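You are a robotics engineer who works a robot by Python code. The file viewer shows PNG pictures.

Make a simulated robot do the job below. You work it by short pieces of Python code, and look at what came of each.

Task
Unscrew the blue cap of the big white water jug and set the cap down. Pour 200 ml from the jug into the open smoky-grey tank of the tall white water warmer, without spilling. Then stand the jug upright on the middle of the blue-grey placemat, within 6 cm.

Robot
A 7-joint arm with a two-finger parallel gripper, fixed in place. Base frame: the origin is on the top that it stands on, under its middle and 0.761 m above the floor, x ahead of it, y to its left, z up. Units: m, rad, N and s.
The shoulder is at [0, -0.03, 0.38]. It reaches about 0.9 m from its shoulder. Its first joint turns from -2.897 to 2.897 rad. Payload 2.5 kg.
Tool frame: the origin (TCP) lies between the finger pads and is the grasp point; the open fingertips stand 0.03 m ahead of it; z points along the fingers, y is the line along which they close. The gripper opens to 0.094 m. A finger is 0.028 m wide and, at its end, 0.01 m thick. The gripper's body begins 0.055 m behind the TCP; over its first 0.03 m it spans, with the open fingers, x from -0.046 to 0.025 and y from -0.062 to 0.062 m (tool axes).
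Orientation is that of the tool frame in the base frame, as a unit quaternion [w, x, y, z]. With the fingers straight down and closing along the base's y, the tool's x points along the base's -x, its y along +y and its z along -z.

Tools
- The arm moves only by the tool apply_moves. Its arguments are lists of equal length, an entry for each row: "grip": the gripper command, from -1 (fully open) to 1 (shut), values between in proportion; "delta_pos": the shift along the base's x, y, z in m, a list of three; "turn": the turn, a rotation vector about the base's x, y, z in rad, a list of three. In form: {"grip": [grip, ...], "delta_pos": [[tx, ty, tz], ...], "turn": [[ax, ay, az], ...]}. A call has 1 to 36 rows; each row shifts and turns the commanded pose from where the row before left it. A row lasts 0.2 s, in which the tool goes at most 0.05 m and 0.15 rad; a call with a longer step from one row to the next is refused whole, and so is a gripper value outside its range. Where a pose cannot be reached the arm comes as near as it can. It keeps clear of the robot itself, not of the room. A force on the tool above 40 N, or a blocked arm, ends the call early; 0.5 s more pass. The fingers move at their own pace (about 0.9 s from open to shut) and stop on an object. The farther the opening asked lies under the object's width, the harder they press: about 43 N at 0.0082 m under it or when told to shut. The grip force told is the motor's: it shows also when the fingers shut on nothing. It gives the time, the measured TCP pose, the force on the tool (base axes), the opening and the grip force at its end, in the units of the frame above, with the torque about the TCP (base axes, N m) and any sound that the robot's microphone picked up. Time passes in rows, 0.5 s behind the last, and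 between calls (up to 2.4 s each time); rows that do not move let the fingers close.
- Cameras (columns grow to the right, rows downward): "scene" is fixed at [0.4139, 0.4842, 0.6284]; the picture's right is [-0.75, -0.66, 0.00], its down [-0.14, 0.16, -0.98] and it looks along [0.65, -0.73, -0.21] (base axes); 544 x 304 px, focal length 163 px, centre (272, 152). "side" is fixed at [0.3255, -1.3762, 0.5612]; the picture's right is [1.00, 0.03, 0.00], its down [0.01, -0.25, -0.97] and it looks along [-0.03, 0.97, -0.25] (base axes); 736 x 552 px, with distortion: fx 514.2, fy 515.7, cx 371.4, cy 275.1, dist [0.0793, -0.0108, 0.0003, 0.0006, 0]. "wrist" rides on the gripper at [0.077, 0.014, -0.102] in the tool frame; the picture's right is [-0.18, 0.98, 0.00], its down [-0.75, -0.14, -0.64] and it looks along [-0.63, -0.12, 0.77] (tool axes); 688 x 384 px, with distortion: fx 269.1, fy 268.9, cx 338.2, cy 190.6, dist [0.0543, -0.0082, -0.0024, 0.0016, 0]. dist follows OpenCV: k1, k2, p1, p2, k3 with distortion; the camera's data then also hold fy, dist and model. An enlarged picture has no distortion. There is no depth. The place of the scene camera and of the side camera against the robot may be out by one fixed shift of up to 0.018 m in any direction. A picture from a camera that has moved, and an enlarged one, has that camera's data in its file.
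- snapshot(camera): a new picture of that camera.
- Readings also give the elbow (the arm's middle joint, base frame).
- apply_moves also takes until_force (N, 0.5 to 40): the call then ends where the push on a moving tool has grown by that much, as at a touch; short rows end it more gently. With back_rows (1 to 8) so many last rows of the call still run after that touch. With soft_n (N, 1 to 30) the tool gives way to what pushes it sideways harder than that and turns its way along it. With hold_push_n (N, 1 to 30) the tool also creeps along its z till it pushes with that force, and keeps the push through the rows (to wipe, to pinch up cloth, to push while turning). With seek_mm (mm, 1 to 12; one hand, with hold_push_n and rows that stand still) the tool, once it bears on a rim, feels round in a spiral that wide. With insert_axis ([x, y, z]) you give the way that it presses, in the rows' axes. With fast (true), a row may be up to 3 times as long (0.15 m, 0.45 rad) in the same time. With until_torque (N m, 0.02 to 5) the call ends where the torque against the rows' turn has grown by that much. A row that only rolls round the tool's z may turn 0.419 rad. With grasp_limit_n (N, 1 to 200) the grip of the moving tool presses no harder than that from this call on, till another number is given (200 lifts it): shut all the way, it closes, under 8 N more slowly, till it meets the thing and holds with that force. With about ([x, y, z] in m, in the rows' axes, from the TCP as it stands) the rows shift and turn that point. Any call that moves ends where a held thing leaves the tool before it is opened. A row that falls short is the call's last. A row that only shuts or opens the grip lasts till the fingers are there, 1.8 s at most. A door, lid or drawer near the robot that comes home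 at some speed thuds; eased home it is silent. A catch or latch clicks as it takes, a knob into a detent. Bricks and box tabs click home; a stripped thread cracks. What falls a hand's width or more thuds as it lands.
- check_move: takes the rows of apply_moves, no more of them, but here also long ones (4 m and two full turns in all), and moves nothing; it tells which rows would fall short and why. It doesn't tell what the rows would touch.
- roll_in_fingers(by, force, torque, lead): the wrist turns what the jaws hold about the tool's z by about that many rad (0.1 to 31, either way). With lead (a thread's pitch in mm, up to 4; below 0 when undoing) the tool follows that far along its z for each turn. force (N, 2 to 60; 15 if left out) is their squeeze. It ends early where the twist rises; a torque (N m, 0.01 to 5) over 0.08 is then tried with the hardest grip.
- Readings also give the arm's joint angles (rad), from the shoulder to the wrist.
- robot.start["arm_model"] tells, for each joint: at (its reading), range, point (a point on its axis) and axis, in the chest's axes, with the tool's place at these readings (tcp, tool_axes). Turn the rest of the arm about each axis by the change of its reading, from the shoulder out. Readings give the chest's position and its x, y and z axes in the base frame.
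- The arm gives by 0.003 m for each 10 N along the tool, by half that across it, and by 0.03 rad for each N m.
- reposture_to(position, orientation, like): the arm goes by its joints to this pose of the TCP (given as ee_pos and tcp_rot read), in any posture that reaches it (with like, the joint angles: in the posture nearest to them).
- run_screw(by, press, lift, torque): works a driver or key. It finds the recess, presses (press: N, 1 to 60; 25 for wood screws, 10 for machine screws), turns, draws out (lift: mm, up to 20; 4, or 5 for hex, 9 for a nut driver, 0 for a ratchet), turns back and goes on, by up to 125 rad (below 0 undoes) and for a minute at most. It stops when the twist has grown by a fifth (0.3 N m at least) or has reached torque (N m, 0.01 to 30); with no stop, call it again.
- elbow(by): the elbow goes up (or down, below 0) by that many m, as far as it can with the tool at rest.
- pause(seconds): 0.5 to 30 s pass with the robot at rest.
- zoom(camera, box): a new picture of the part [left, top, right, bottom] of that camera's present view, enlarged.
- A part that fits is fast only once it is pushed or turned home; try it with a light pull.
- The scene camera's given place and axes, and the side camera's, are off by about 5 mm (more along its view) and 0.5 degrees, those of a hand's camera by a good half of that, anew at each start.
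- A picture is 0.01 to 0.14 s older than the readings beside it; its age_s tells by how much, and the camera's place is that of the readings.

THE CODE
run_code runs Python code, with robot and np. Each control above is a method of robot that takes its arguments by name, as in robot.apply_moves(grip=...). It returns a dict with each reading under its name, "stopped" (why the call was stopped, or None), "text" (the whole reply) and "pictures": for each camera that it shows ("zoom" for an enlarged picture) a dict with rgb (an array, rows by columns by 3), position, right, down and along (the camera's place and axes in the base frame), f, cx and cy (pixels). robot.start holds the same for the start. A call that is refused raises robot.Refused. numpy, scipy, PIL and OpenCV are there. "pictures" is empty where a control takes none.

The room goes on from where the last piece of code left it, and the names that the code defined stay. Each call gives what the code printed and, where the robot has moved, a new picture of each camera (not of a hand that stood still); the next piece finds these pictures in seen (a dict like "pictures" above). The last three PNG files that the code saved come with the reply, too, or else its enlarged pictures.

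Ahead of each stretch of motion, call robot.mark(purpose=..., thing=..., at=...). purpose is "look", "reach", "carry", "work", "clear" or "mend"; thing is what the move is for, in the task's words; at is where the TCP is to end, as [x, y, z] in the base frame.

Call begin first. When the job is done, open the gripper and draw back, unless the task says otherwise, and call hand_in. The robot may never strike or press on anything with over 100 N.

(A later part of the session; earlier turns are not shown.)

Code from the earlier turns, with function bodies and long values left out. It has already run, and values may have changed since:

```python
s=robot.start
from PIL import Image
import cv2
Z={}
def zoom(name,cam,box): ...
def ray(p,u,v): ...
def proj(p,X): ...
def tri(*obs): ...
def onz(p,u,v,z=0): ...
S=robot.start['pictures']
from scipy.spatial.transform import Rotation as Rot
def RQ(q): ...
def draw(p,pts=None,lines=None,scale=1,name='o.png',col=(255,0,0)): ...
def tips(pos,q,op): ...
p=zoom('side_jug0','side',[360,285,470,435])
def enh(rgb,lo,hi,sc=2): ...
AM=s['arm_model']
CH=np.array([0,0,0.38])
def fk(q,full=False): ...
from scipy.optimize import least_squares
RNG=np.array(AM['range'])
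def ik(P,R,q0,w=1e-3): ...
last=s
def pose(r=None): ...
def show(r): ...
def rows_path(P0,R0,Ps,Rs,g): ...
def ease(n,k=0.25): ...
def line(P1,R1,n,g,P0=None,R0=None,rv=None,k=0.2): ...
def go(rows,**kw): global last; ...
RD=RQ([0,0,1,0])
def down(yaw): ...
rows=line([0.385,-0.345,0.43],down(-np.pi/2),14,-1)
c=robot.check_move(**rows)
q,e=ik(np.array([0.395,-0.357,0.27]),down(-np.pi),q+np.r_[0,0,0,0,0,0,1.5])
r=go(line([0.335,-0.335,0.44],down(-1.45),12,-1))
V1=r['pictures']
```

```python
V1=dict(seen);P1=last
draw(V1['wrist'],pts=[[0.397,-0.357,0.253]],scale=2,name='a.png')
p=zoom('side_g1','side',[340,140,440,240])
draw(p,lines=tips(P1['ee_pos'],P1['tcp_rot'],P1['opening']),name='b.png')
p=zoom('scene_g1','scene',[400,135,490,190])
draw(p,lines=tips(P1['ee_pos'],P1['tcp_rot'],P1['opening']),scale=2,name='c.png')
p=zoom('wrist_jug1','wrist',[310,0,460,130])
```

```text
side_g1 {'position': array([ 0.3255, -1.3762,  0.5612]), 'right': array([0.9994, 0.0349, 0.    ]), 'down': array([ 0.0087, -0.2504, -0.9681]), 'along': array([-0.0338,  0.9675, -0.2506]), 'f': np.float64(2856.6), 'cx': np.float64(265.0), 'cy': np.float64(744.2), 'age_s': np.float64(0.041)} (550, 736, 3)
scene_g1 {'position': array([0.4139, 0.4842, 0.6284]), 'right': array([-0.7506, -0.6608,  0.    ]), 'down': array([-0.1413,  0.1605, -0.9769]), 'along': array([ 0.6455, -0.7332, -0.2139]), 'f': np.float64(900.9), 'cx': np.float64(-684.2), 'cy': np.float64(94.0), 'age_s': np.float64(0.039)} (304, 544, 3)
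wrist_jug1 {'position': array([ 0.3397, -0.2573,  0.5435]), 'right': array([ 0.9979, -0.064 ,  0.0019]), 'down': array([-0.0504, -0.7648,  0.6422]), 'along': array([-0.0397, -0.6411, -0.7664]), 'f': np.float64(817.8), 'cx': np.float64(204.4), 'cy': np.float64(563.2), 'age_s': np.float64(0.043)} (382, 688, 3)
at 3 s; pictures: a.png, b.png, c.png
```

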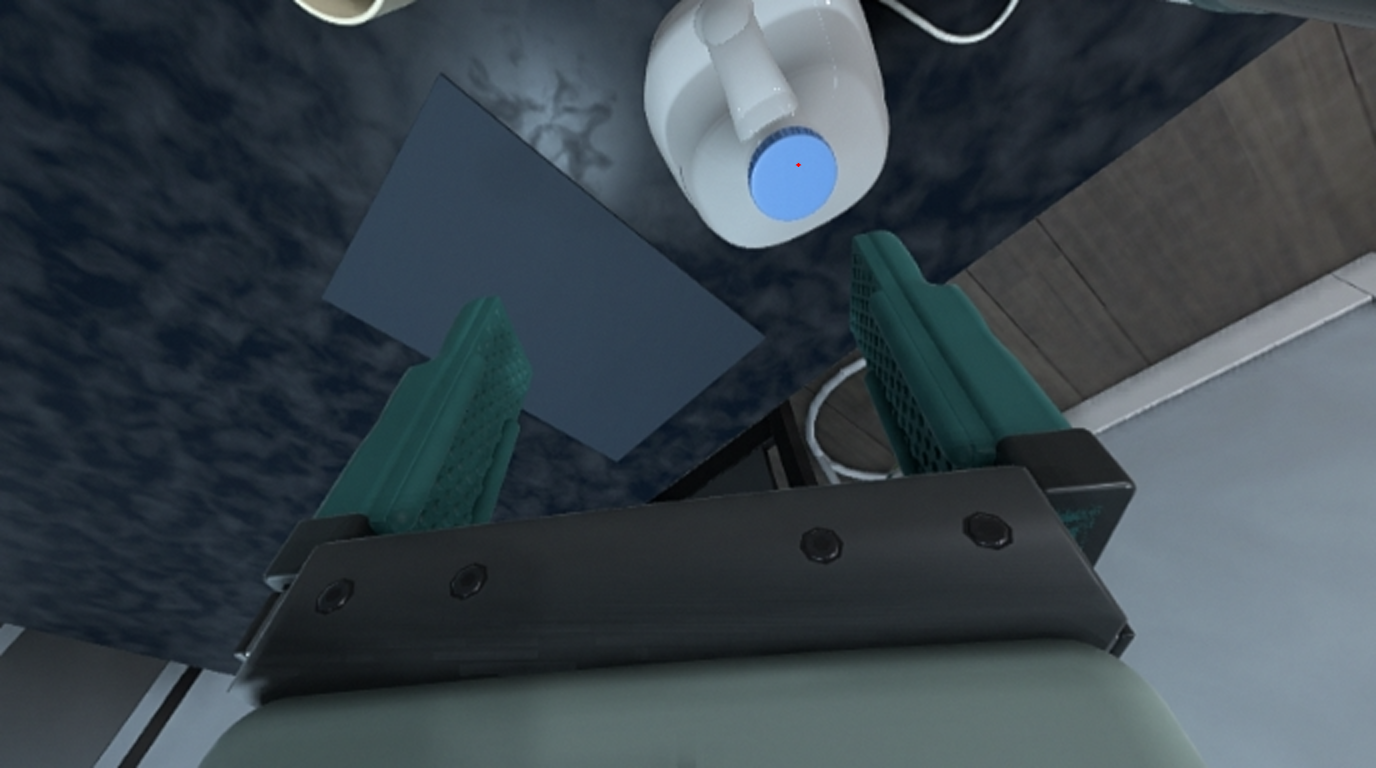

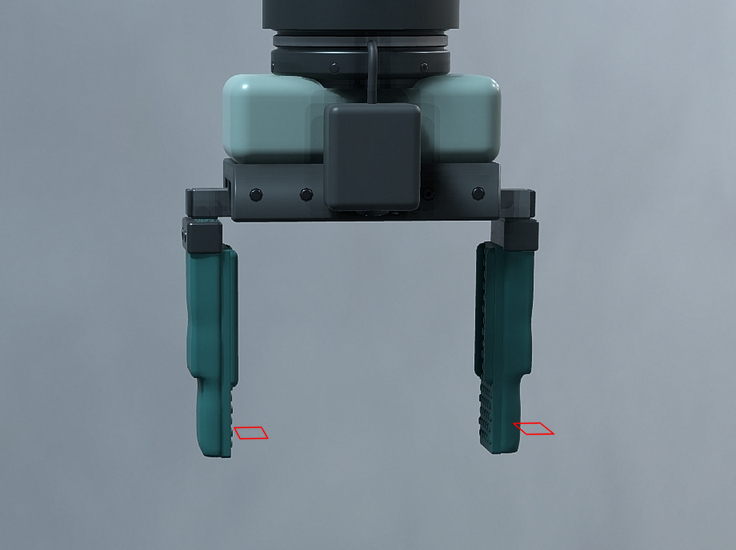

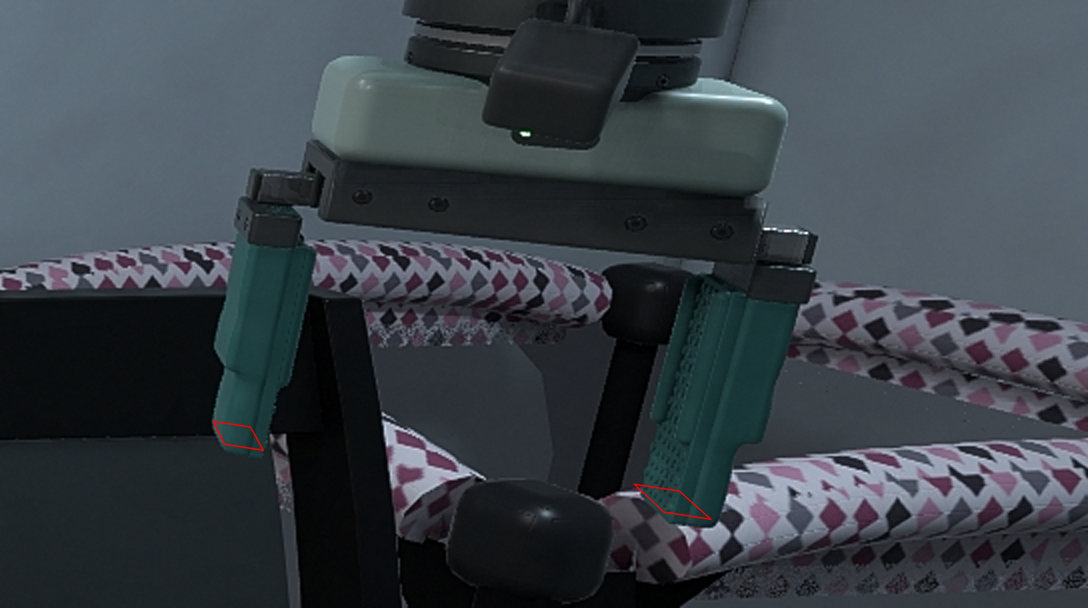

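```python
def crop(p,u,v,h=12,sc=10,lo=None):
    im=p['rgb'];pad=cv2.copyMakeBorder(im,50,50,50,50,cv2.BORDER_CONSTANT)
    c=pad[v+50-h:v+50+h+1,u+50-h:u+50+h+1].astype(float)
    c=(np.clip((c-c.min())/(c.max()-c.min()+1e-6),0,1)*255).astype(np.uint8)
    c=cv2.resize(c,None,fx=sc,fy=sc,interpolation=cv2.INTER_CUBIC)
    m=h*sc+sc//2;cv2.drawMarker(c,(m,m),(255,0,0),cv2.MARKER_CROSS,10,1);return c
cs=[(V1['wrist'],221,36),(V1['wrist'],161,149),(V1['wrist'],308,230),(V1['wrist'],382,168),
(S['side'],294,404),(S['side'],157,462),(S['wrist'],117,43),(S['side'],440,497),(S['wrist'],241,113),(Z['scene_jug'],415,95)]
ims=[crop(*c) for c in cs]
Image.fromarray(np.vstack([np.hstack(ims[:5]),np.hstack(ims[5:])])).save('a.png')
def capfit(p,thr=None):
    im=p['rgb'].astype(int);m=((im[...,2]-im[...,0])>70)&(im[...,2]>150)
    n,l,st,c=cv2.connectedComponentsWithStats(m.astype(np.uint8));k=1+np.argmax(st[1:,4]);m=l==k
    g=cv2.GaussianBlur(p['rgb'],(0,0),0.8).astype(int)
    dt=cv2.distanceTransform(m.astype(np.uint8),cv2.DIST_L2,3)
    med=np.percentile(g[m][:,1],80)
    m2=(m&(np.abs(g[...,1]-med)<12)).astype(np.uint8);m2=cv2.morphologyEx(m2,cv2.MORPH_OPEN,np.ones((5,5)))
    cn=max(cv2.findContours(m2,cv2.RETR_EXTERNAL,cv2.CHAIN_APPROX_NONE)[0],key=cv2.contourArea)
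    return cv2.fitEllipse(cn)
for k in ['side_jug','side_jug0','wrist_jug','wrist_jug1','scene_jug']: print(k,capfit(Z[k]))
Image.fromarray(enh(Z['wrist_jug1']['rgb'],60,230)).save('b.png')
Image.fromarray(enh(Z['scene_jug']['rgb'],20,180)).save('c.png')
```

```text
side_jug ((354.1219787597656, 87.6888198852539), (18.867130279541016, 66.20614624023438), 91.3976821899414)
side_jug0 ((370.3202209472656, 44.35120391845703), (21.334453582763672, 75.72900390625), 91.16541290283203)
wrist_jug ((336.8924560546875, 286.0537109375), (64.63748931884766, 71.0163345336914), 97.05338287353516)
wrist_jug1 ((380.2173156738281, 258.4207458496094), (115.37982940673828, 133.05897521972656), 41.49604034423828)
scene_jug ((284.0433654785156, 36.33590316772461), (14.212831497192383, 48.80171585083008), 106.79583740234375)
at 3 s; pictures: a.png, b.png, c.png
```

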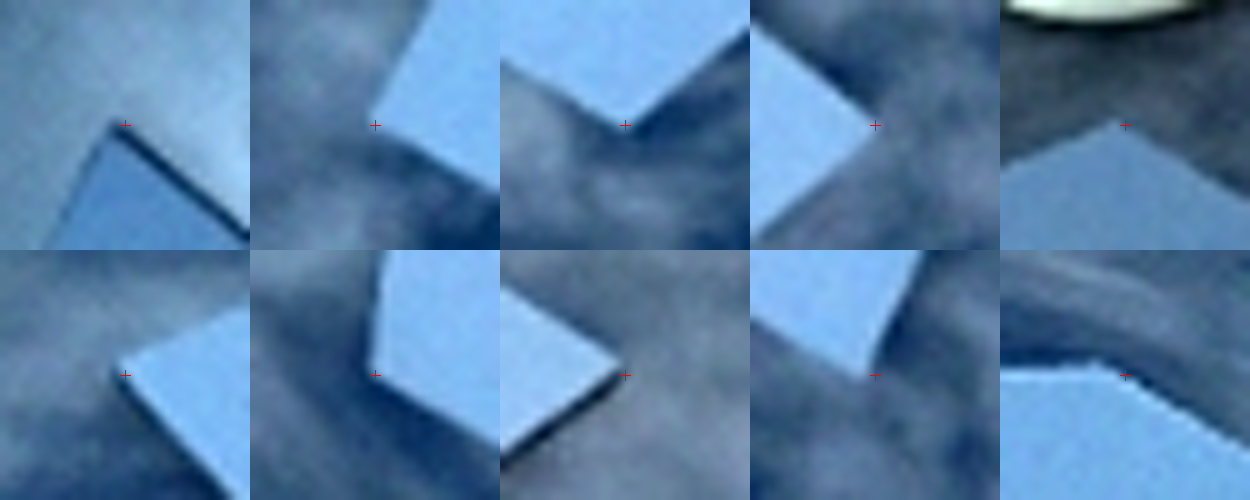

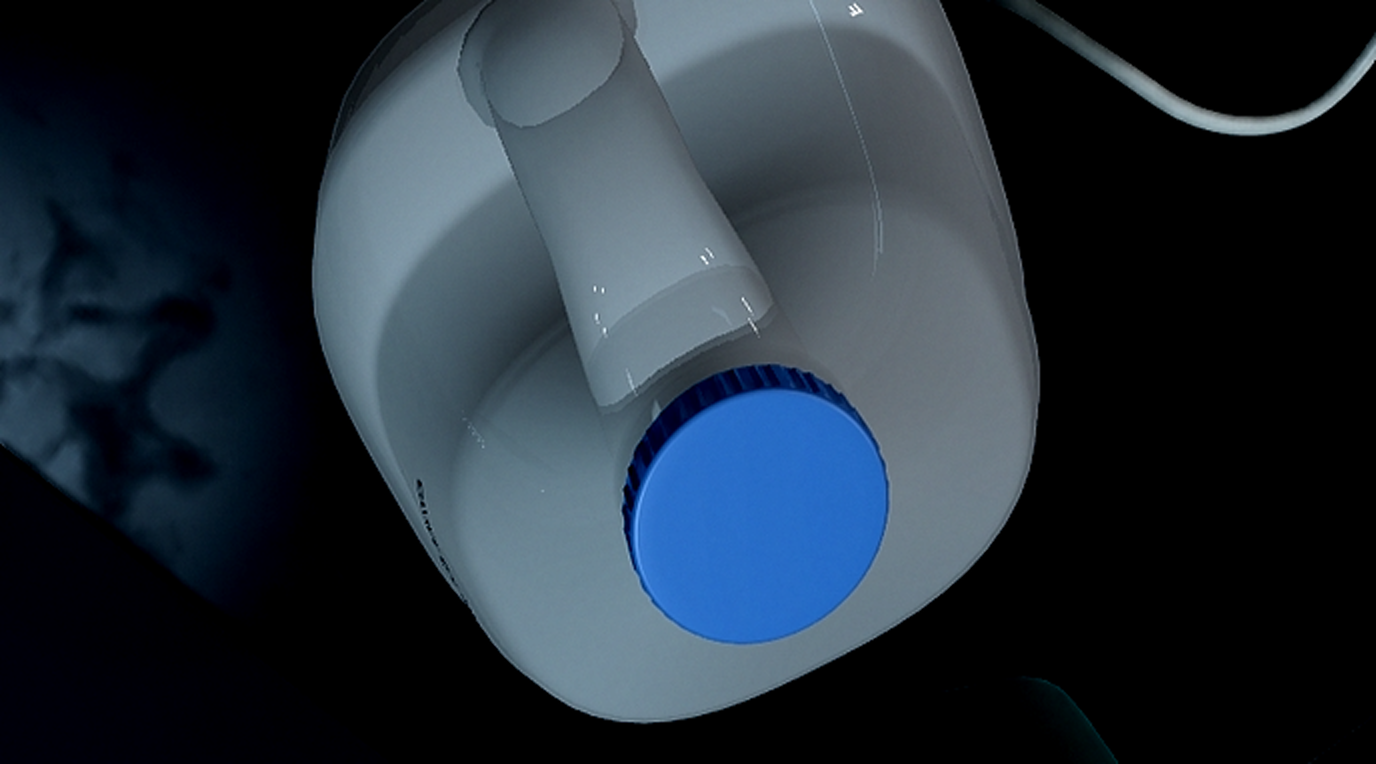

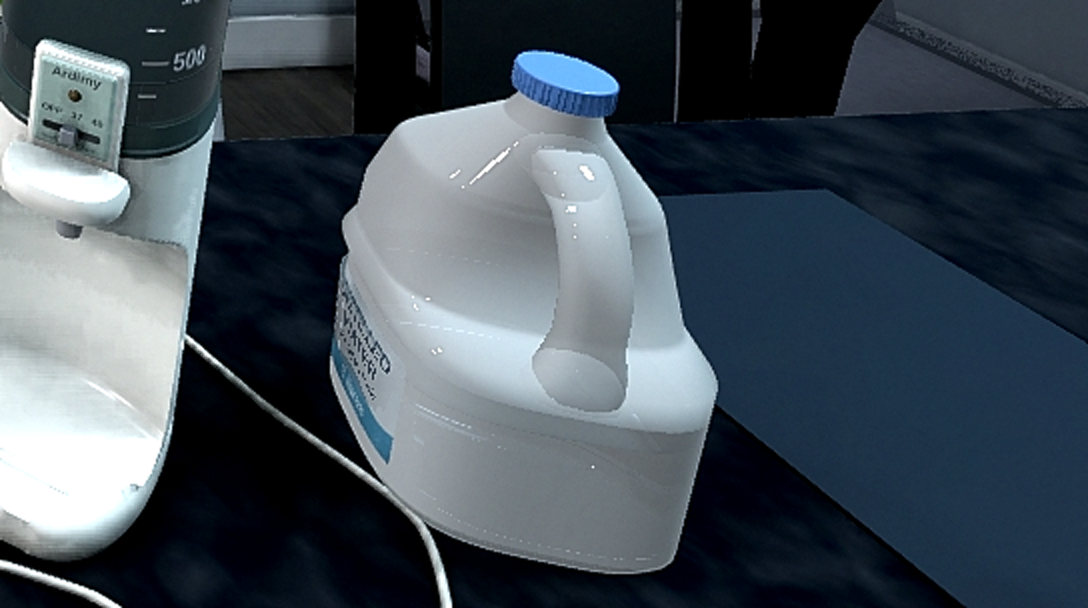

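```python
CAL={c:np.zeros(6) for c in('side','scene','wrist')}
def camname(p):
    P=np.array(p['position'])
    if np.allclose(P,S['side']['position'],atol=1e-3): return 'side'
    if np.allclose(P,S['scene']['position'],atol=1e-3): return 'scene'
    return 'wrist'
def fix(p,cal=None):
    c=(cal or CAL)[camname(p)];q=dict(p)
    B=np.stack([p['right'],p['down'],p['along']],1)
    q['position']=np.array(p['position'])+B@c[:3]
    B2=B@Rot.from_rotvec(c[3:]).as_matrix();q['right'],q['down'],q['along']=B2.T;return q
OBS=[('cap',Z['side_jug'],354.1,87.9,.7),('cap',Z['side_jug0'],370.3,44.6,.7),('cap',Z['wrist_jug'],336.9,286.0,1.5),('cap',Z['wrist_jug1'],380.2,258.4,1.5),('cap',Z['scene_jug'],283.5,36.3,1),
('m1',V1['wrist'],220,37.2,.7),('m2',V1['wrist'],160.2,148.7,.7),('m3',V1['wrist'],308,230.5,.7),('m4',V1['wrist'],382.1,167.9,.7),
('m1',S['side'],293.1,403.4,.7),('m2',S['side'],156.2,460.7,.7),('m3',S['wrist'],116.3,42.7,.7),('m4',S['side'],439.8,496,.7),('m4',S['wrist'],240.2,113.3,.7),('m3',Z['scene_jug'],413,93.7,1.2)]
def tp(r,x,y,z=0.03): P,R=pose(r);return P+R.apply([x,y,z])
KN=[(tp(s,0,-.055),Z['side_g'],344.5,445,2.5),(tp(s,0,.049),Z['side_g'],372.5,456,2.5),
(tp(P1,-.014,-.052),Z['side_g1'],217,457,2.5),(tp(P1,-.014,.052),Z['side_g1'],505.5,453,2.5),
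(tp(s,0,.055),Z['scene_g'],341,258,2),(tp(P1,.014,-.052),Z['scene_g1'],346,261,2),(tp(P1,.014,.052),Z['scene_g1'],121,228,2),
(tp(s,.014,-.047),S['wrist'],249,147.5,2.5),(tp(s,.014,.047),S['wrist'],426.5,117,2.5)]
PT={'cap':np.array([.397,-.36,.253]),'m1':np.array([.138,-.34,.002]),'m2':np.array([-.07,-.555,.002]),'m3':np.array([.22,-.85,.002]),'m4':np.array([.43,-.635,.002])}
def bundle():
    names=list(PT);cams=['side','scene','wrist']
    def un(x): return {c:x[6*i:6*i+6] for i,c in enumerate(cams)},{n:x[18+3*i:21+3*i] for i,n in enumerate(names)}
    def f(x):
        cal,pt=un(x);e=[]
        for n,p,u,v,sg in OBS: e+=list((proj(fix(p,cal),pt[n])[0]-[u,v])/sg)
        for X,p,u,v,sg in KN: e+=list((proj(fix(p,cal),X)[0]-[u,v])/sg)
        for n in names:
            if n[0]=='m': e.append((pt[n][2]-.002)/.001)
        for c in cams:
            sp,sr=(.003,.005) if c=='wrist' else (.012,.008)
            e+=list(cal[c][:3]/sp)+list(cal[c][3:]/sr)
        return np.array(e)
    x0=np.r_[np.concatenate([CAL[c] for c in cams]),np.concatenate([PT[n] for n in names])]
    r=least_squares(f,x0,x_scale=1e-3);cal,pt=un(r.x);CAL.update(cal);PT.update(pt)
    sd=np.sqrt(np.diag(np.linalg.inv(r.jac.T@r.jac)))
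    print(np.round(r.fun,1));print(CAL);print(PT);print('sd cap',sd[18:21])
bundle()
print([np.linalg.norm(PT[a]-PT[b]) for a,b in[('m1','m2'),('m2','m3'),('m3','m4'),('m4','m1')]],np.mean([PT['m%d'%i] for i in(1,2,3,4)],0))
```

```text
[-0.   0.2  0.1 -0.2  0.3  0.1 -0.2  0.1 -0.2  0.  -0.2 -0.1 -0.  -0.2  0.2 -0.3  0.7 -0.2  0.2  0.7  0.   0.2 -0.2  0.3 -0.4 -0.2 -0.5  0.1  0.3
  0.1  0.2 -0.1  0.  -0.3  0.8 -0.  -0.9 -0.  -0.1 -0.3 -0.6  0.6  0.8 -0.4  0.4 -0.6 -0.1 -0.3  0.4  0.2  0.  -0.3  0.7 -0.5 -0.7  0.   0.5 -0.1
 -0.2 -0.4  0.5 -0.6  0.7  0.   0.1 -1.5 -0.2  0.7 -0.  -0.7]
{'side': array([ 0.0088, -0.0058, -0.0082,  0.0002,  0.0036, -0.0011]), 'scene': array([-0.0021, -0.0054,  0.0057, -0.0048,  0.0055,  0.    ]), 'wrist': array([ 0.0003, -0.0045, -0.0005,  0.0036, -0.0001, -0.0036])}
{'cap': array([ 0.3943, -0.3564,  0.2575]), 'm1': array([ 0.1283, -0.3426,  0.0024]), 'm2': array([-0.0828, -0.5533,  0.0022]), 'm3': array([ 0.214 , -0.8485,  0.002 ]), 'm4': array([ 0.4244, -0.6358,  0.0017])}
sd cap [0.0005 0.0007 0.0006]
[np.float64(0.29827876362813704), np.float64(0.4186162672418936), np.float64(0.29913813704105957), np.float64(0.41672937756478406)] [ 0.171  -0.5951  0.0021]
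at 3 s; pictures: none, as the robot has not moved
```

```python
CAP=PT['cap'].copy()
P0,R0=pose();n=20;u=ease(n,0.2)
Pg=np.array([CAP[0],CAP[1],0.2745]);yaw1=-3.65
def sm(a): a=np.clip(a,0,1);return a*a*(3-2*a)
Ps=[np.r_[P0[:2]+(Pg-P0)[:2]*(1-(1-min(a/0.75,1))**2),P0[2]+(Pg-P0)[2]*a] for a in u]
rv=(down(-1.45)*R0.inv()).as_rotvec()
Rs=[Rot.from_rotvec([0,0,(yaw1+1.45)*a])*Rot.from_rotvec(rv*a)*R0 for a in u]
rows=rows_path(P0,R0,Ps,Rs,[-1+0.6*sm(a) for a in u])
print(np.linalg.norm(rows['turn'],axis=1).max(),robot.check_move(**rows)['text'])
robot.mark(purpose='reach',thing='blue cap of the water jug',at=[float(a) for a in Pg])
r=go(rows)
p=zoom('side_g2','side',[365,235,465,335])
Image.fromarray(enh(p['rgb'],0,220,1.5)).save('a.png')
p=zoom('wrist_g2','wrist',[240,90,460,260])
draw(fix(p),pts=[CAP],scale=1.5,name='b.png')
p=zoom('scene_g2','scene',[370,180,450,230])
Image.fromarray(enh(p['rgb'],0,220,2)).save('c.png')
```

```text
0.13402717064257058 every row is in reach
{'stopped': None, 'clock': 7.2, 'ee_pos': [0.3939, -0.3565, 0.2746], 'tcp_rot': [-0.003, 0.968, -0.25, -0.001], 'contact_force': [0.8, 0.3, -0.6], 'moment': [-0.01, -0.02, -0.02], 'opening': 0.0663, 'grip_force': 0.1, 'joint angles': [0.347, 0.661, -0.499, 1.658, 0.384, 0.927, 2.655], 'elbow': [0.2305, -0.1308, 0.6501], "joints allow a turn about the tool's z of": [0.873, -6.283]}
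side_g2 {'position': array([ 0.3255, -1.3762,  0.5612]), 'right': array([0.9994, 0.0349, 0.    ]), 'down': array([ 0.0087, -0.2504, -0.9681]), 'along': array([-0.0338,  0.9675, -0.2506]), 'f': np.float64(2840.7), 'cx': np.float64(128.0), 'cy': np.float64(220.8), 'age_s': np.float64(0.042)} (550, 736, 3)
wrist_g2 {'position': array([ 0.4548, -0.4072,  0.3759]), 'right': array([-0.6375, -0.7704, -0.0071]), 'down': array([-0.5915,  0.4835,  0.6453]), 'along': array([-0.4937,  0.4156, -0.764 ]), 'f': np.float64(608.6), 'cx': np.float64(318.3), 'cy': np.float64(225.4), 'age_s': np.float64(0.044)} (382, 688, 3)
scene_g2 {'position': array([0.4139, 0.4842, 0.6284]), 'right': array([-0.7506, -0.6608,  0.    ]), 'down': array([-0.1413,  0.1605, -0.9769]), 'along': array([ 0.6455, -0.7332, -0.2139]), 'f': np.float64(991.0), 'cx': np.float64(-567.0), 'cy': np.float64(-170.2), 'age_s': np.float64(0.04)} (304, 544, 3)
at 7 s; pictures: scene, wrist, side, a.png, b.png, c.png
```

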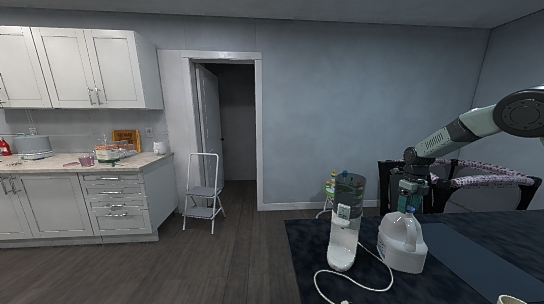

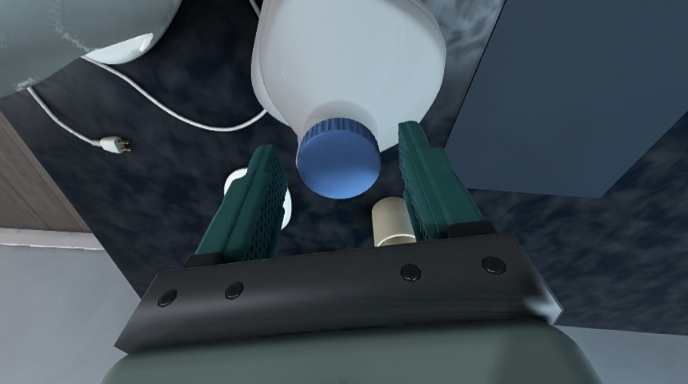

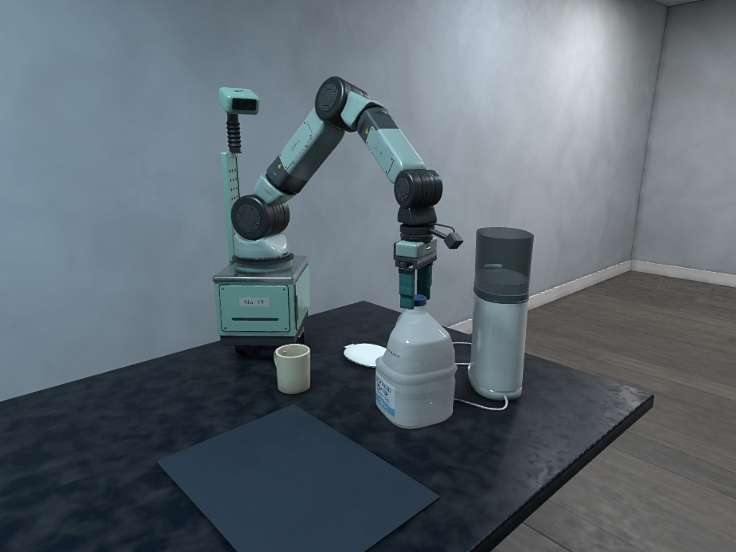

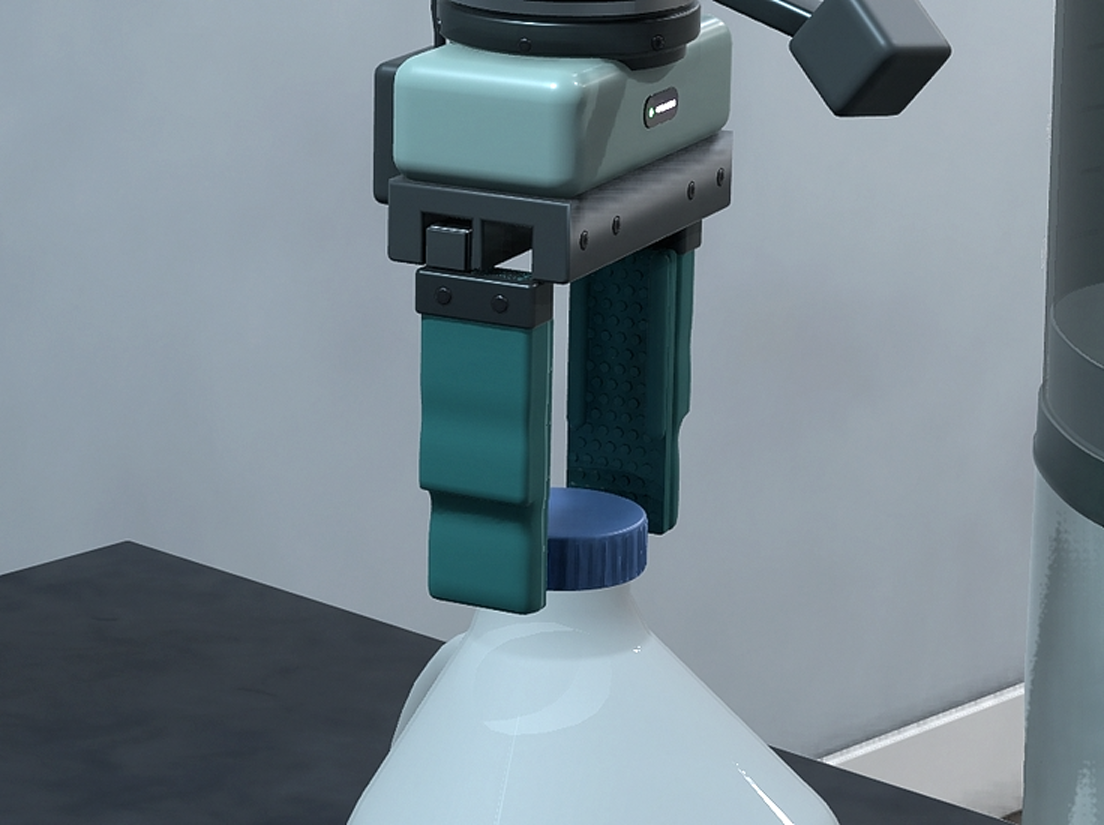

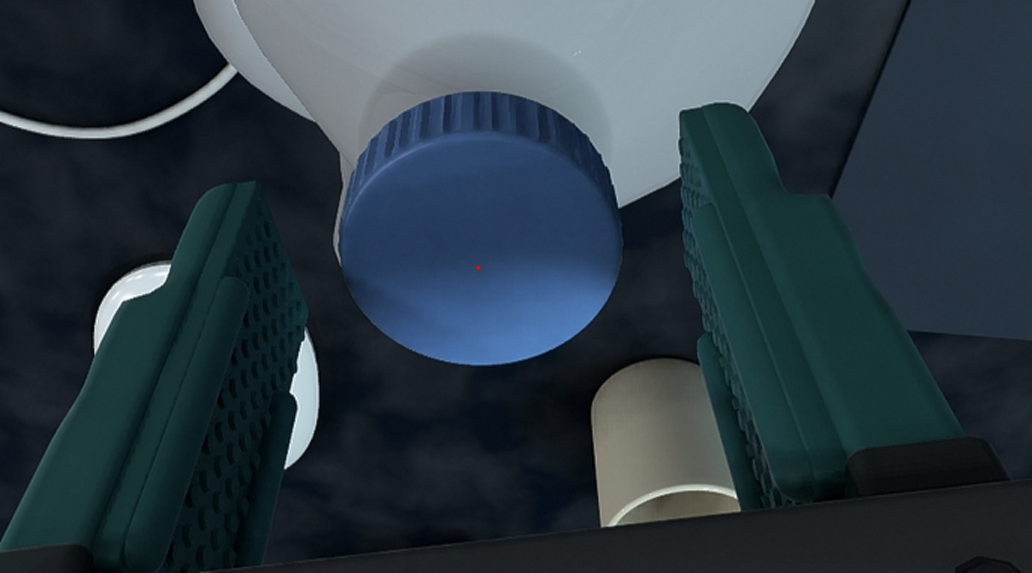

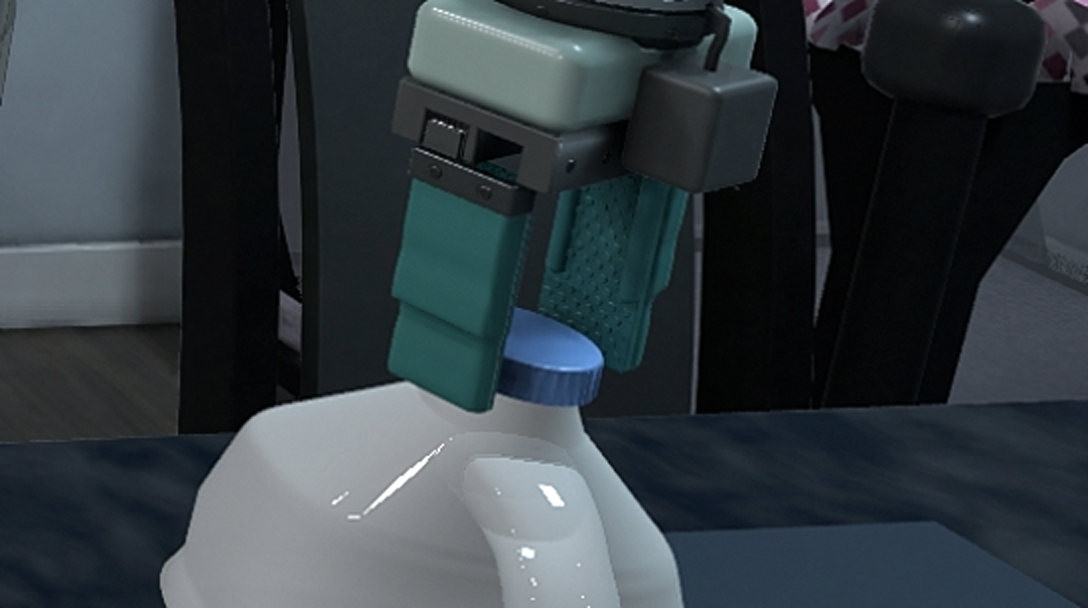

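```python
P2=last;V2=dict(seen)
def circ(c,r,n=60): t=np.linspace(0,2*np.pi,n);return np.array(c)+np.stack([r*np.cos(t),r*np.sin(t),0*t],1)
L=[circ(CAP,0.0223),circ(CAP-[0,0,0.014],0.0223)]
draw(fix(Z['wrist_g2']),lines=L+tips(P2['ee_pos'],P2['tcp_rot'],P2['opening']),scale=2,name='a.png')
draw(fix(Z['side_g2']),lines=L+tips(P2['ee_pos'],P2['tcp_rot'],P2['opening']),scale=2,name='b.png')
draw(fix(Z['wrist_jug1']),lines=L,scale=2,name='c.png');
```

```text
at 7 s; pictures: a.png, b.png, c.png
```

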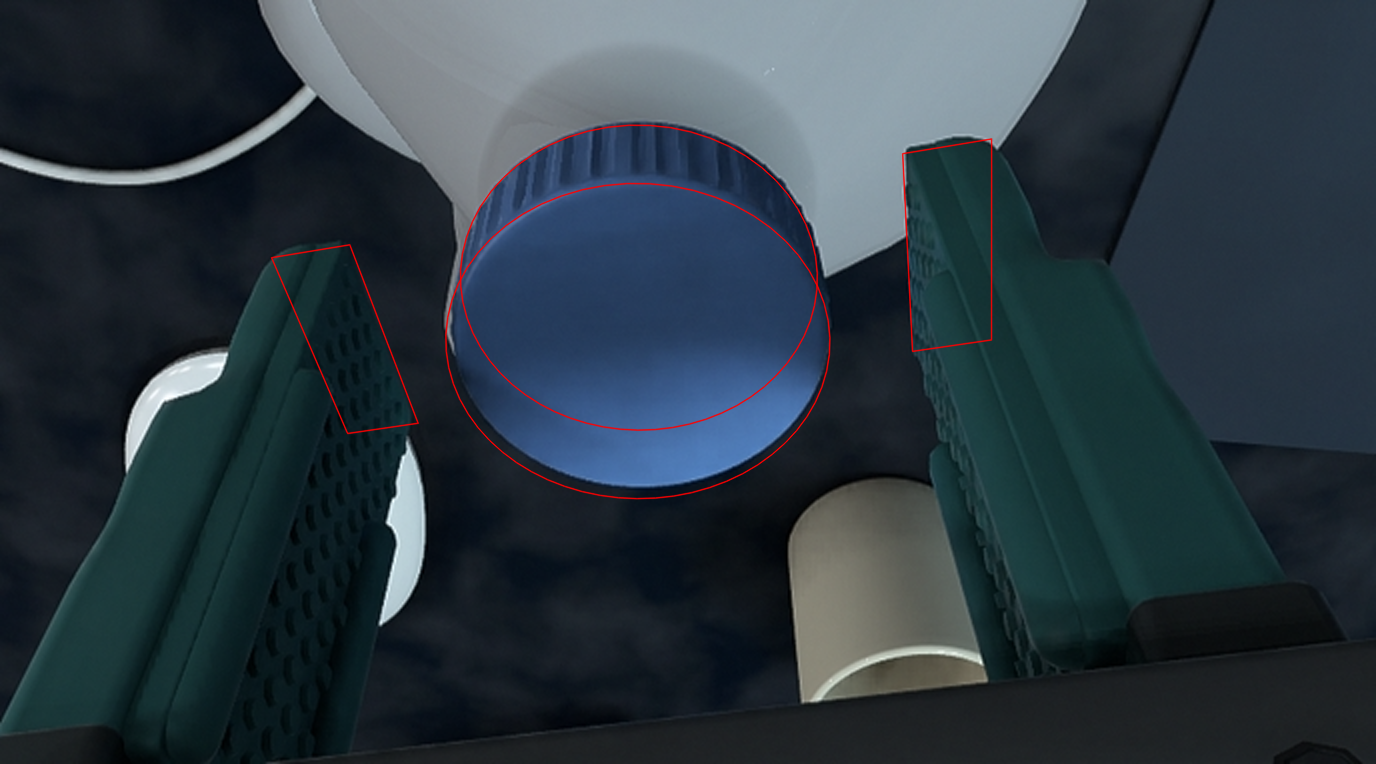

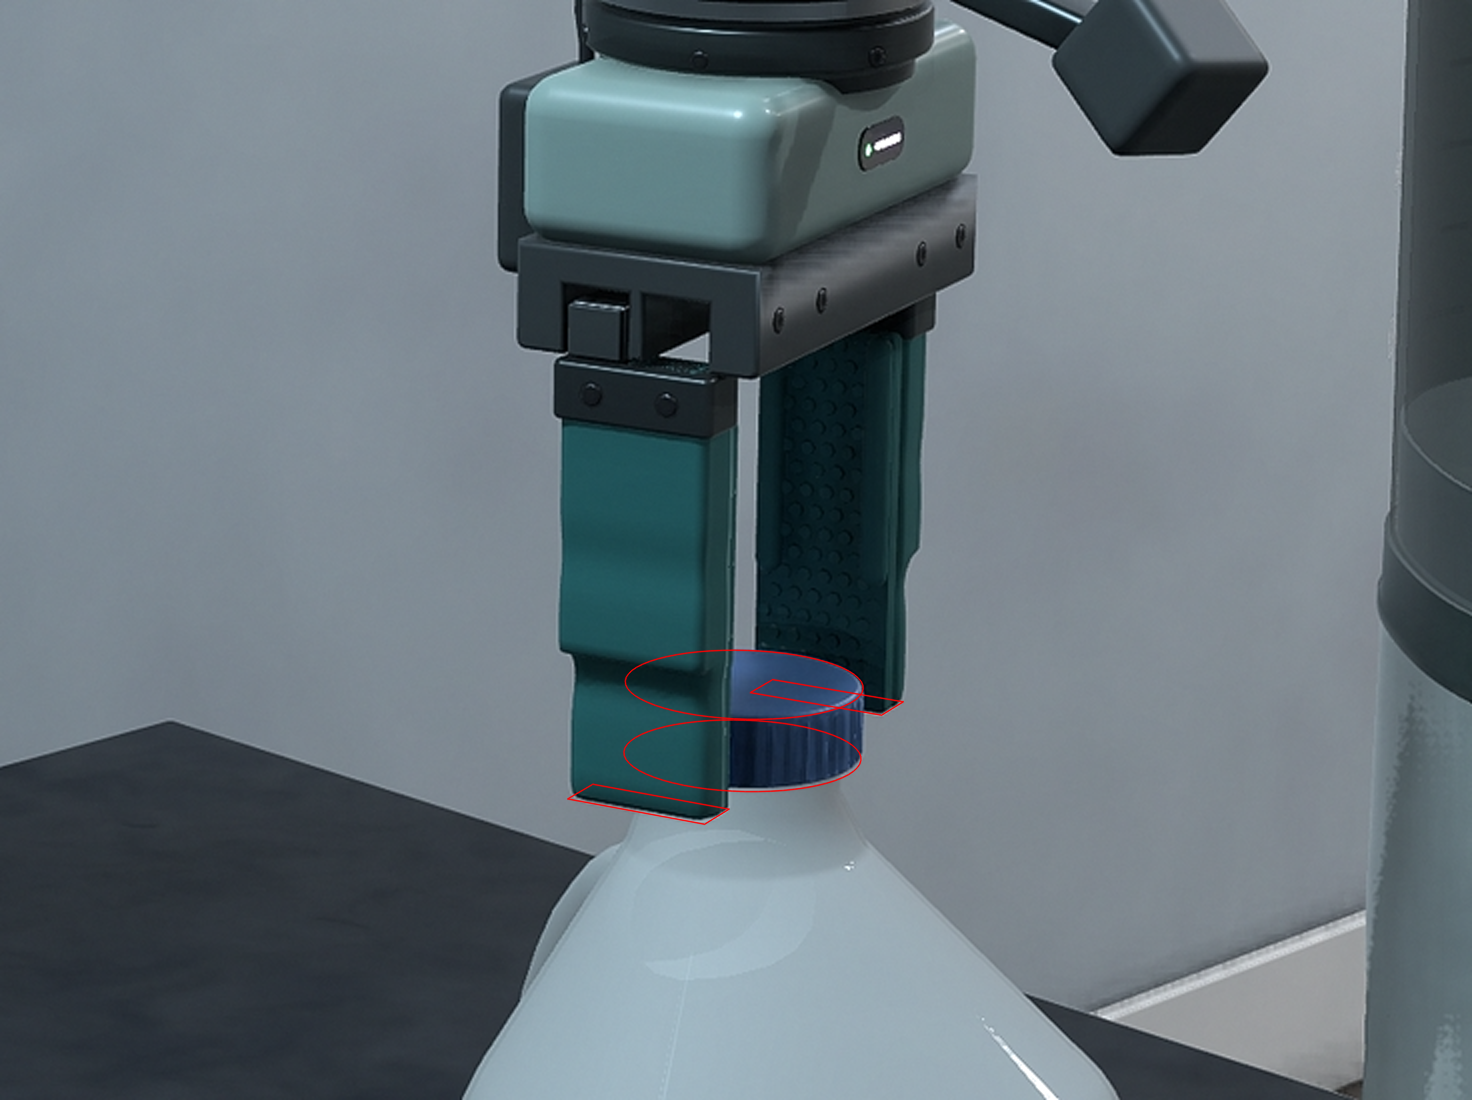

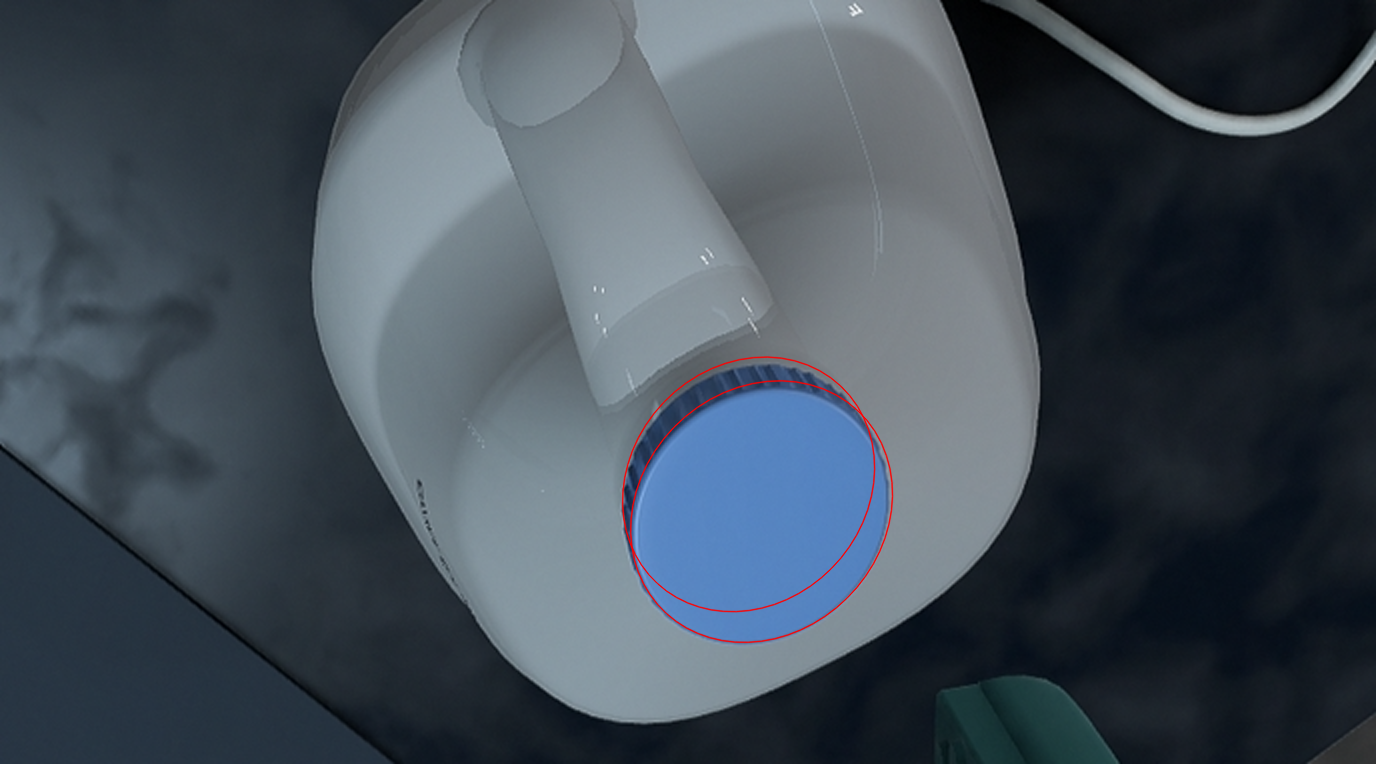

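```python
robot.mark(purpose='work',thing='blue cap of the water jug',at=[0.3943,-0.3565,0.2745])
r=go(dict(grip=[1.0],delta_pos=[[0,0,0]],turn=[[0,0,0]]))
P,R=pose();ev=(down(-3.65)*R.inv()).as_rotvec();print(ev)
tn=[[0,0,0]]*3+[[0,0,0.04],[0,0,0.06],[0,0,0.08],[0,0,0.1],[0,0,0.1],[0,0,0.12]]
r=go(dict(grip=[1.0]*len(tn),delta_pos=[[0,0,0]]*len(tn),turn=tn),hold_push_n=15)
print(r['text'])
p=zoom('side_j3','side',[360,285,470,435])
Image.fromarray(np.hstack([enh(Z['side_jug0']['rgb'],20,180,1),enh(p['rgb'],20,180,1)])).save('a.png')
```

```text
{'stopped': None, 'clock': 8.3, 'ee_pos': [0.3944, -0.3565, 0.2762], 'tcp_rot': [-0.003, 0.968, -0.25, -0.001], 'contact_force': [0.0, 0.9, 0.6], 'mean force': [0.07, -0.04, 0.47], 'moment': [-0.01, 0.0, 0.05], 'opening': 0.0429, 'grip_force': 42.8, 'joint angles': [0.349, 0.663, -0.499, 1.655, 0.384, 0.929, 2.653], 'elbow': [0.2283, -0.1342, 0.6483], "joints allow a turn about the tool's z of": [0.873, -6.283]}
[-0.0063 -0.0004 -0.0029]
{'stopped': None, 'clock': 10.6, 'ee_pos': [0.3948, -0.3565, 0.2764], 'tcp_rot': [-0.003, 1.0, -0.005, -0.001], 'contact_force': [-0.8, 2.5, 13.3], 'moment': [0.08, 0.15, -0.1], 'opening': 0.0429, 'grip_force': 43.0, 'joint angles': [0.422, 0.644, -0.389, 1.651, 0.297, 0.911, 2.227], 'elbow': [0.2199, -0.1454, 0.6533], "joints allow a turn about the tool's z of": [1.396, -6.283]}
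clock: 10.6
ee_pos: [0.3948, -0.3565, 0.2764]
tcp_rot: [-0.003, 1.0, -0.005, -0.001]
contact_force: [-0.8, 2.5, 13.3]
moment: [0.08, 0.15, -0.1]
opening: 0.0429
grip_force: 43.0
joint angles: [0.422, 0.644, -0.389, 1.651, 0.297, 0.911, 2.227]
elbow: [0.2199, -0.1454, 0.6533]
joints allow a turn about the tool's z of: [1.396, -6.283]
chest position: [0.001, -0.0012, 0.3797]
chest axes: [[1.0, 0.0, 0.0002], [0.0, 1.0, -0.0002], [-0.0002, 0.0002, 1.0]]
side_j3 {'position': array([ 0.3255, -1.3762,  0.5612]), 'right': array([0.9994, 0.0349, 0.    ]), 'down': array([ 0.0087, -0.2504, -0.9681]), 'along': array([-0.0338,  0.9675, -0.2506]), 'f': np.float64(1908.0), 'cx': np.float64(206.8), 'cy': np.float64(-36.6), 'age_s': np.float64(0.018)} (550, 736, 3)
at 11 s; pictures: scene, wrist, side, a.png
```

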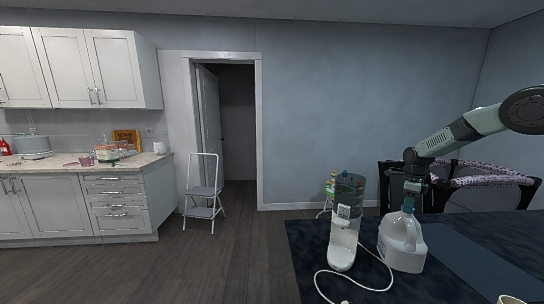

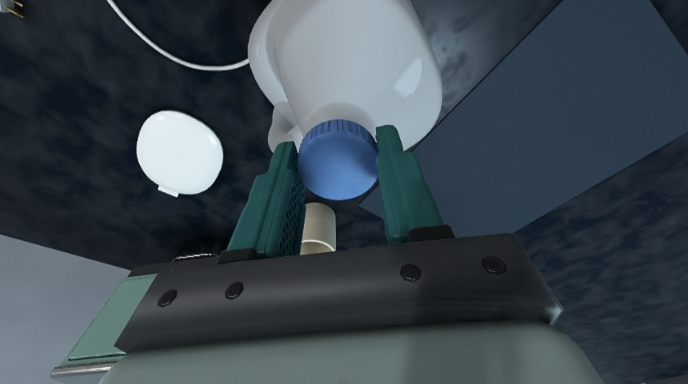

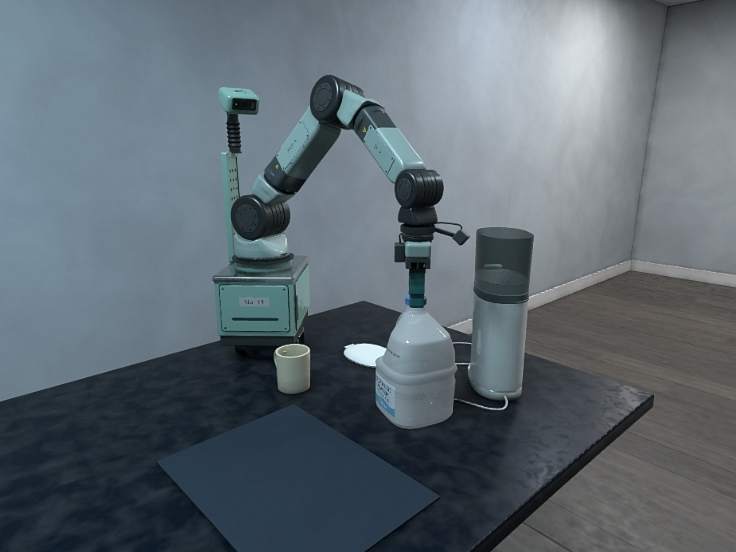

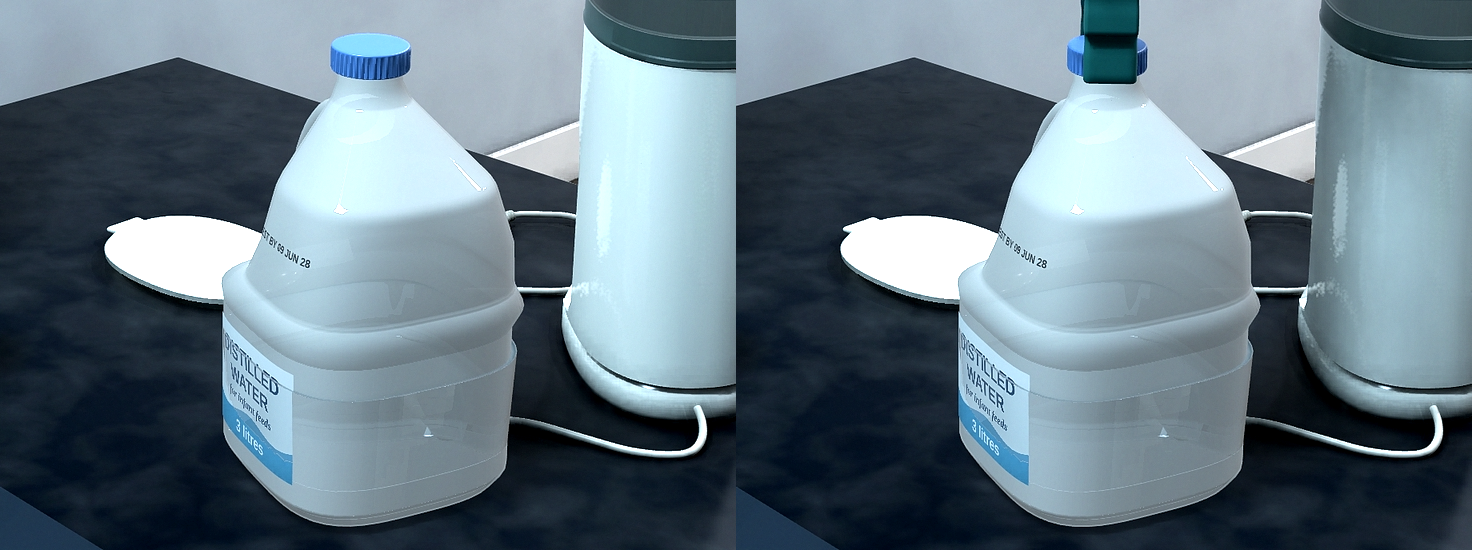

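```python
steps=[0.15,0.25]+[0.35]*12+[0.25,0.15]
print(sum(steps))
rows=dict(grip=[1.0]*len(steps),delta_pos=[[0,0,0]]*len(steps),turn=[[0,0,a] for a in steps])
print(robot.check_move(**rows)['text'])
robot.mark(purpose='work',thing='blue cap of the water jug',at=[0.3945,-0.3565,0.279])
r=go(rows,hold_push_n=2)
p=zoom('side_g4','side',[365,235,465,335])
Image.fromarray(enh(p['rgb'],0,220,1.5)).save('a.png')
```

```text
5.0
every row is in reach
{'stopped': None, 'clock': 14.2, 'ee_pos': [0.3937, -0.3573, 0.2788], 'tcp_rot': [-0.002, 0.8, -0.6, 0.001], 'contact_force': [-0.1, -0.2, 3.1], 'moment': [0.06, 0.01, 0.02], 'opening': 0.0429, 'grip_force': 43.2, 'joint angles': [1.197, 0.726, 0.745, 1.658, -0.565, 0.983, -2.11], 'elbow': [0.1195, -0.2687, 0.6345], "joints allow a turn about the tool's z of": [6.283, -1.222]}
side_g4 {'position': array([ 0.3255, -1.3762,  0.5612]), 'right': array([0.9994, 0.0349, 0.    ]), 'down': array([ 0.0087, -0.2504, -0.9681]), 'along': array([-0.0338,  0.9675, -0.2506]), 'f': np.float64(2840.7), 'cx': np.float64(128.0), 'cy': np.float64(220.8), 'age_s': np.float64(0.044)} (550, 736, 3)
at 14 s; pictures: scene, wrist, side, a.png
```

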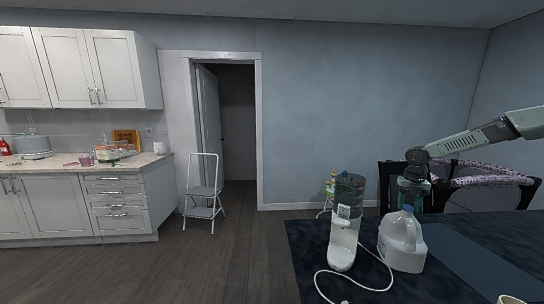

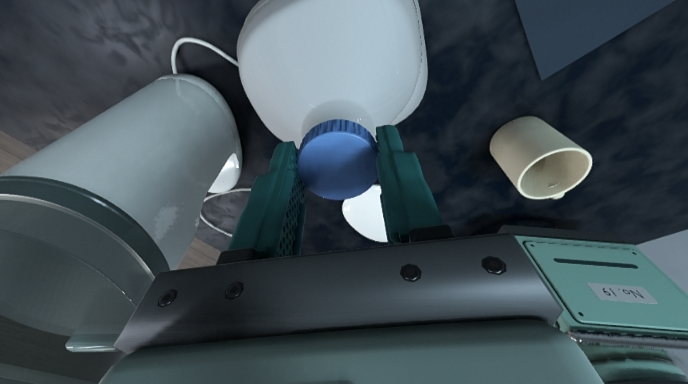

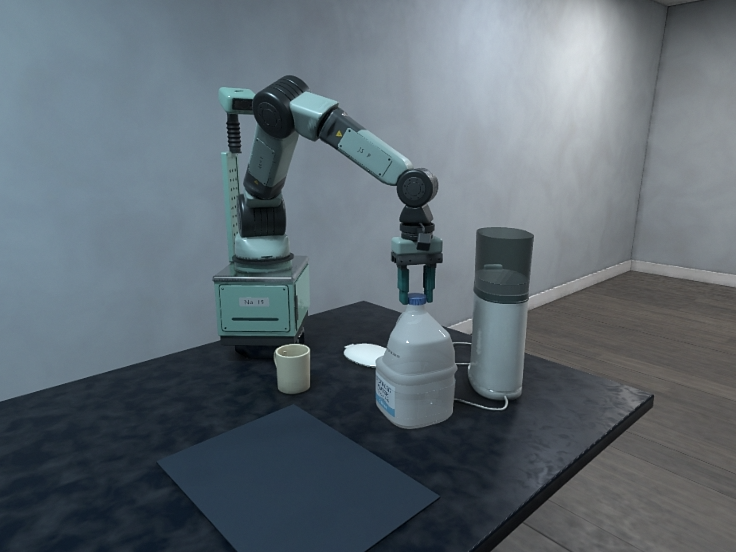

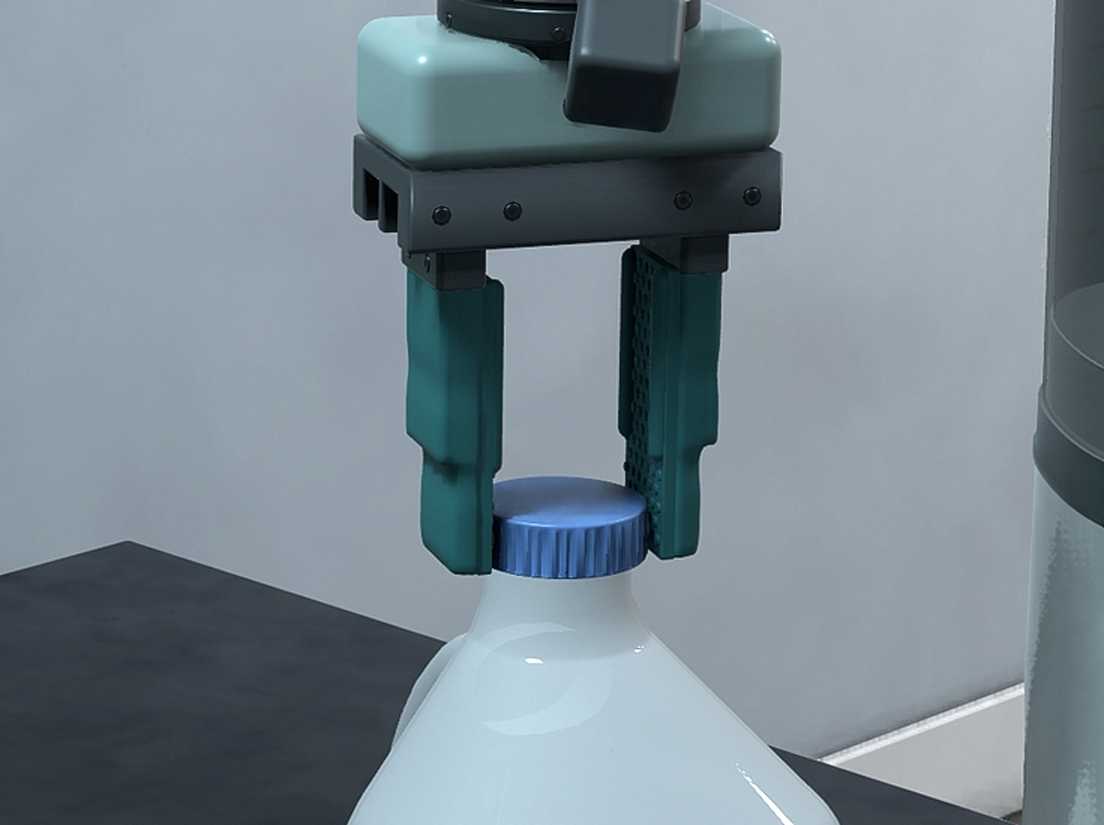

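```python
P4=last;V4=dict(seen)
robot.mark(purpose='work',thing='blue cap of the water jug',at=[0.394,-0.357,0.282])
r=go(dict(grip=[1.0]*2,delta_pos=[[0,0,0.0015]]*2,turn=[[0,0,0]]*2))
```

```text
{'stopped': None, 'clock': 14.8, 'ee_pos': [0.3932, -0.3577, 0.2788], 'tcp_rot': [-0.002, 0.801, -0.599, 0.003], 'contact_force': [0.3, -3.4, -0.3], 'moment': [-0.05, -0.01, -0.01], 'opening': 0.0429, 'grip_force': 43.1, 'joint angles': [1.199, 0.721, 0.747, 1.66, -0.564, 0.983, -2.114], 'elbow': [0.1193, -0.2664, 0.6372], "joints allow a turn about the tool's z of": [6.283, -1.222]}
at 15 s; pictures: scene, wrist, side
```

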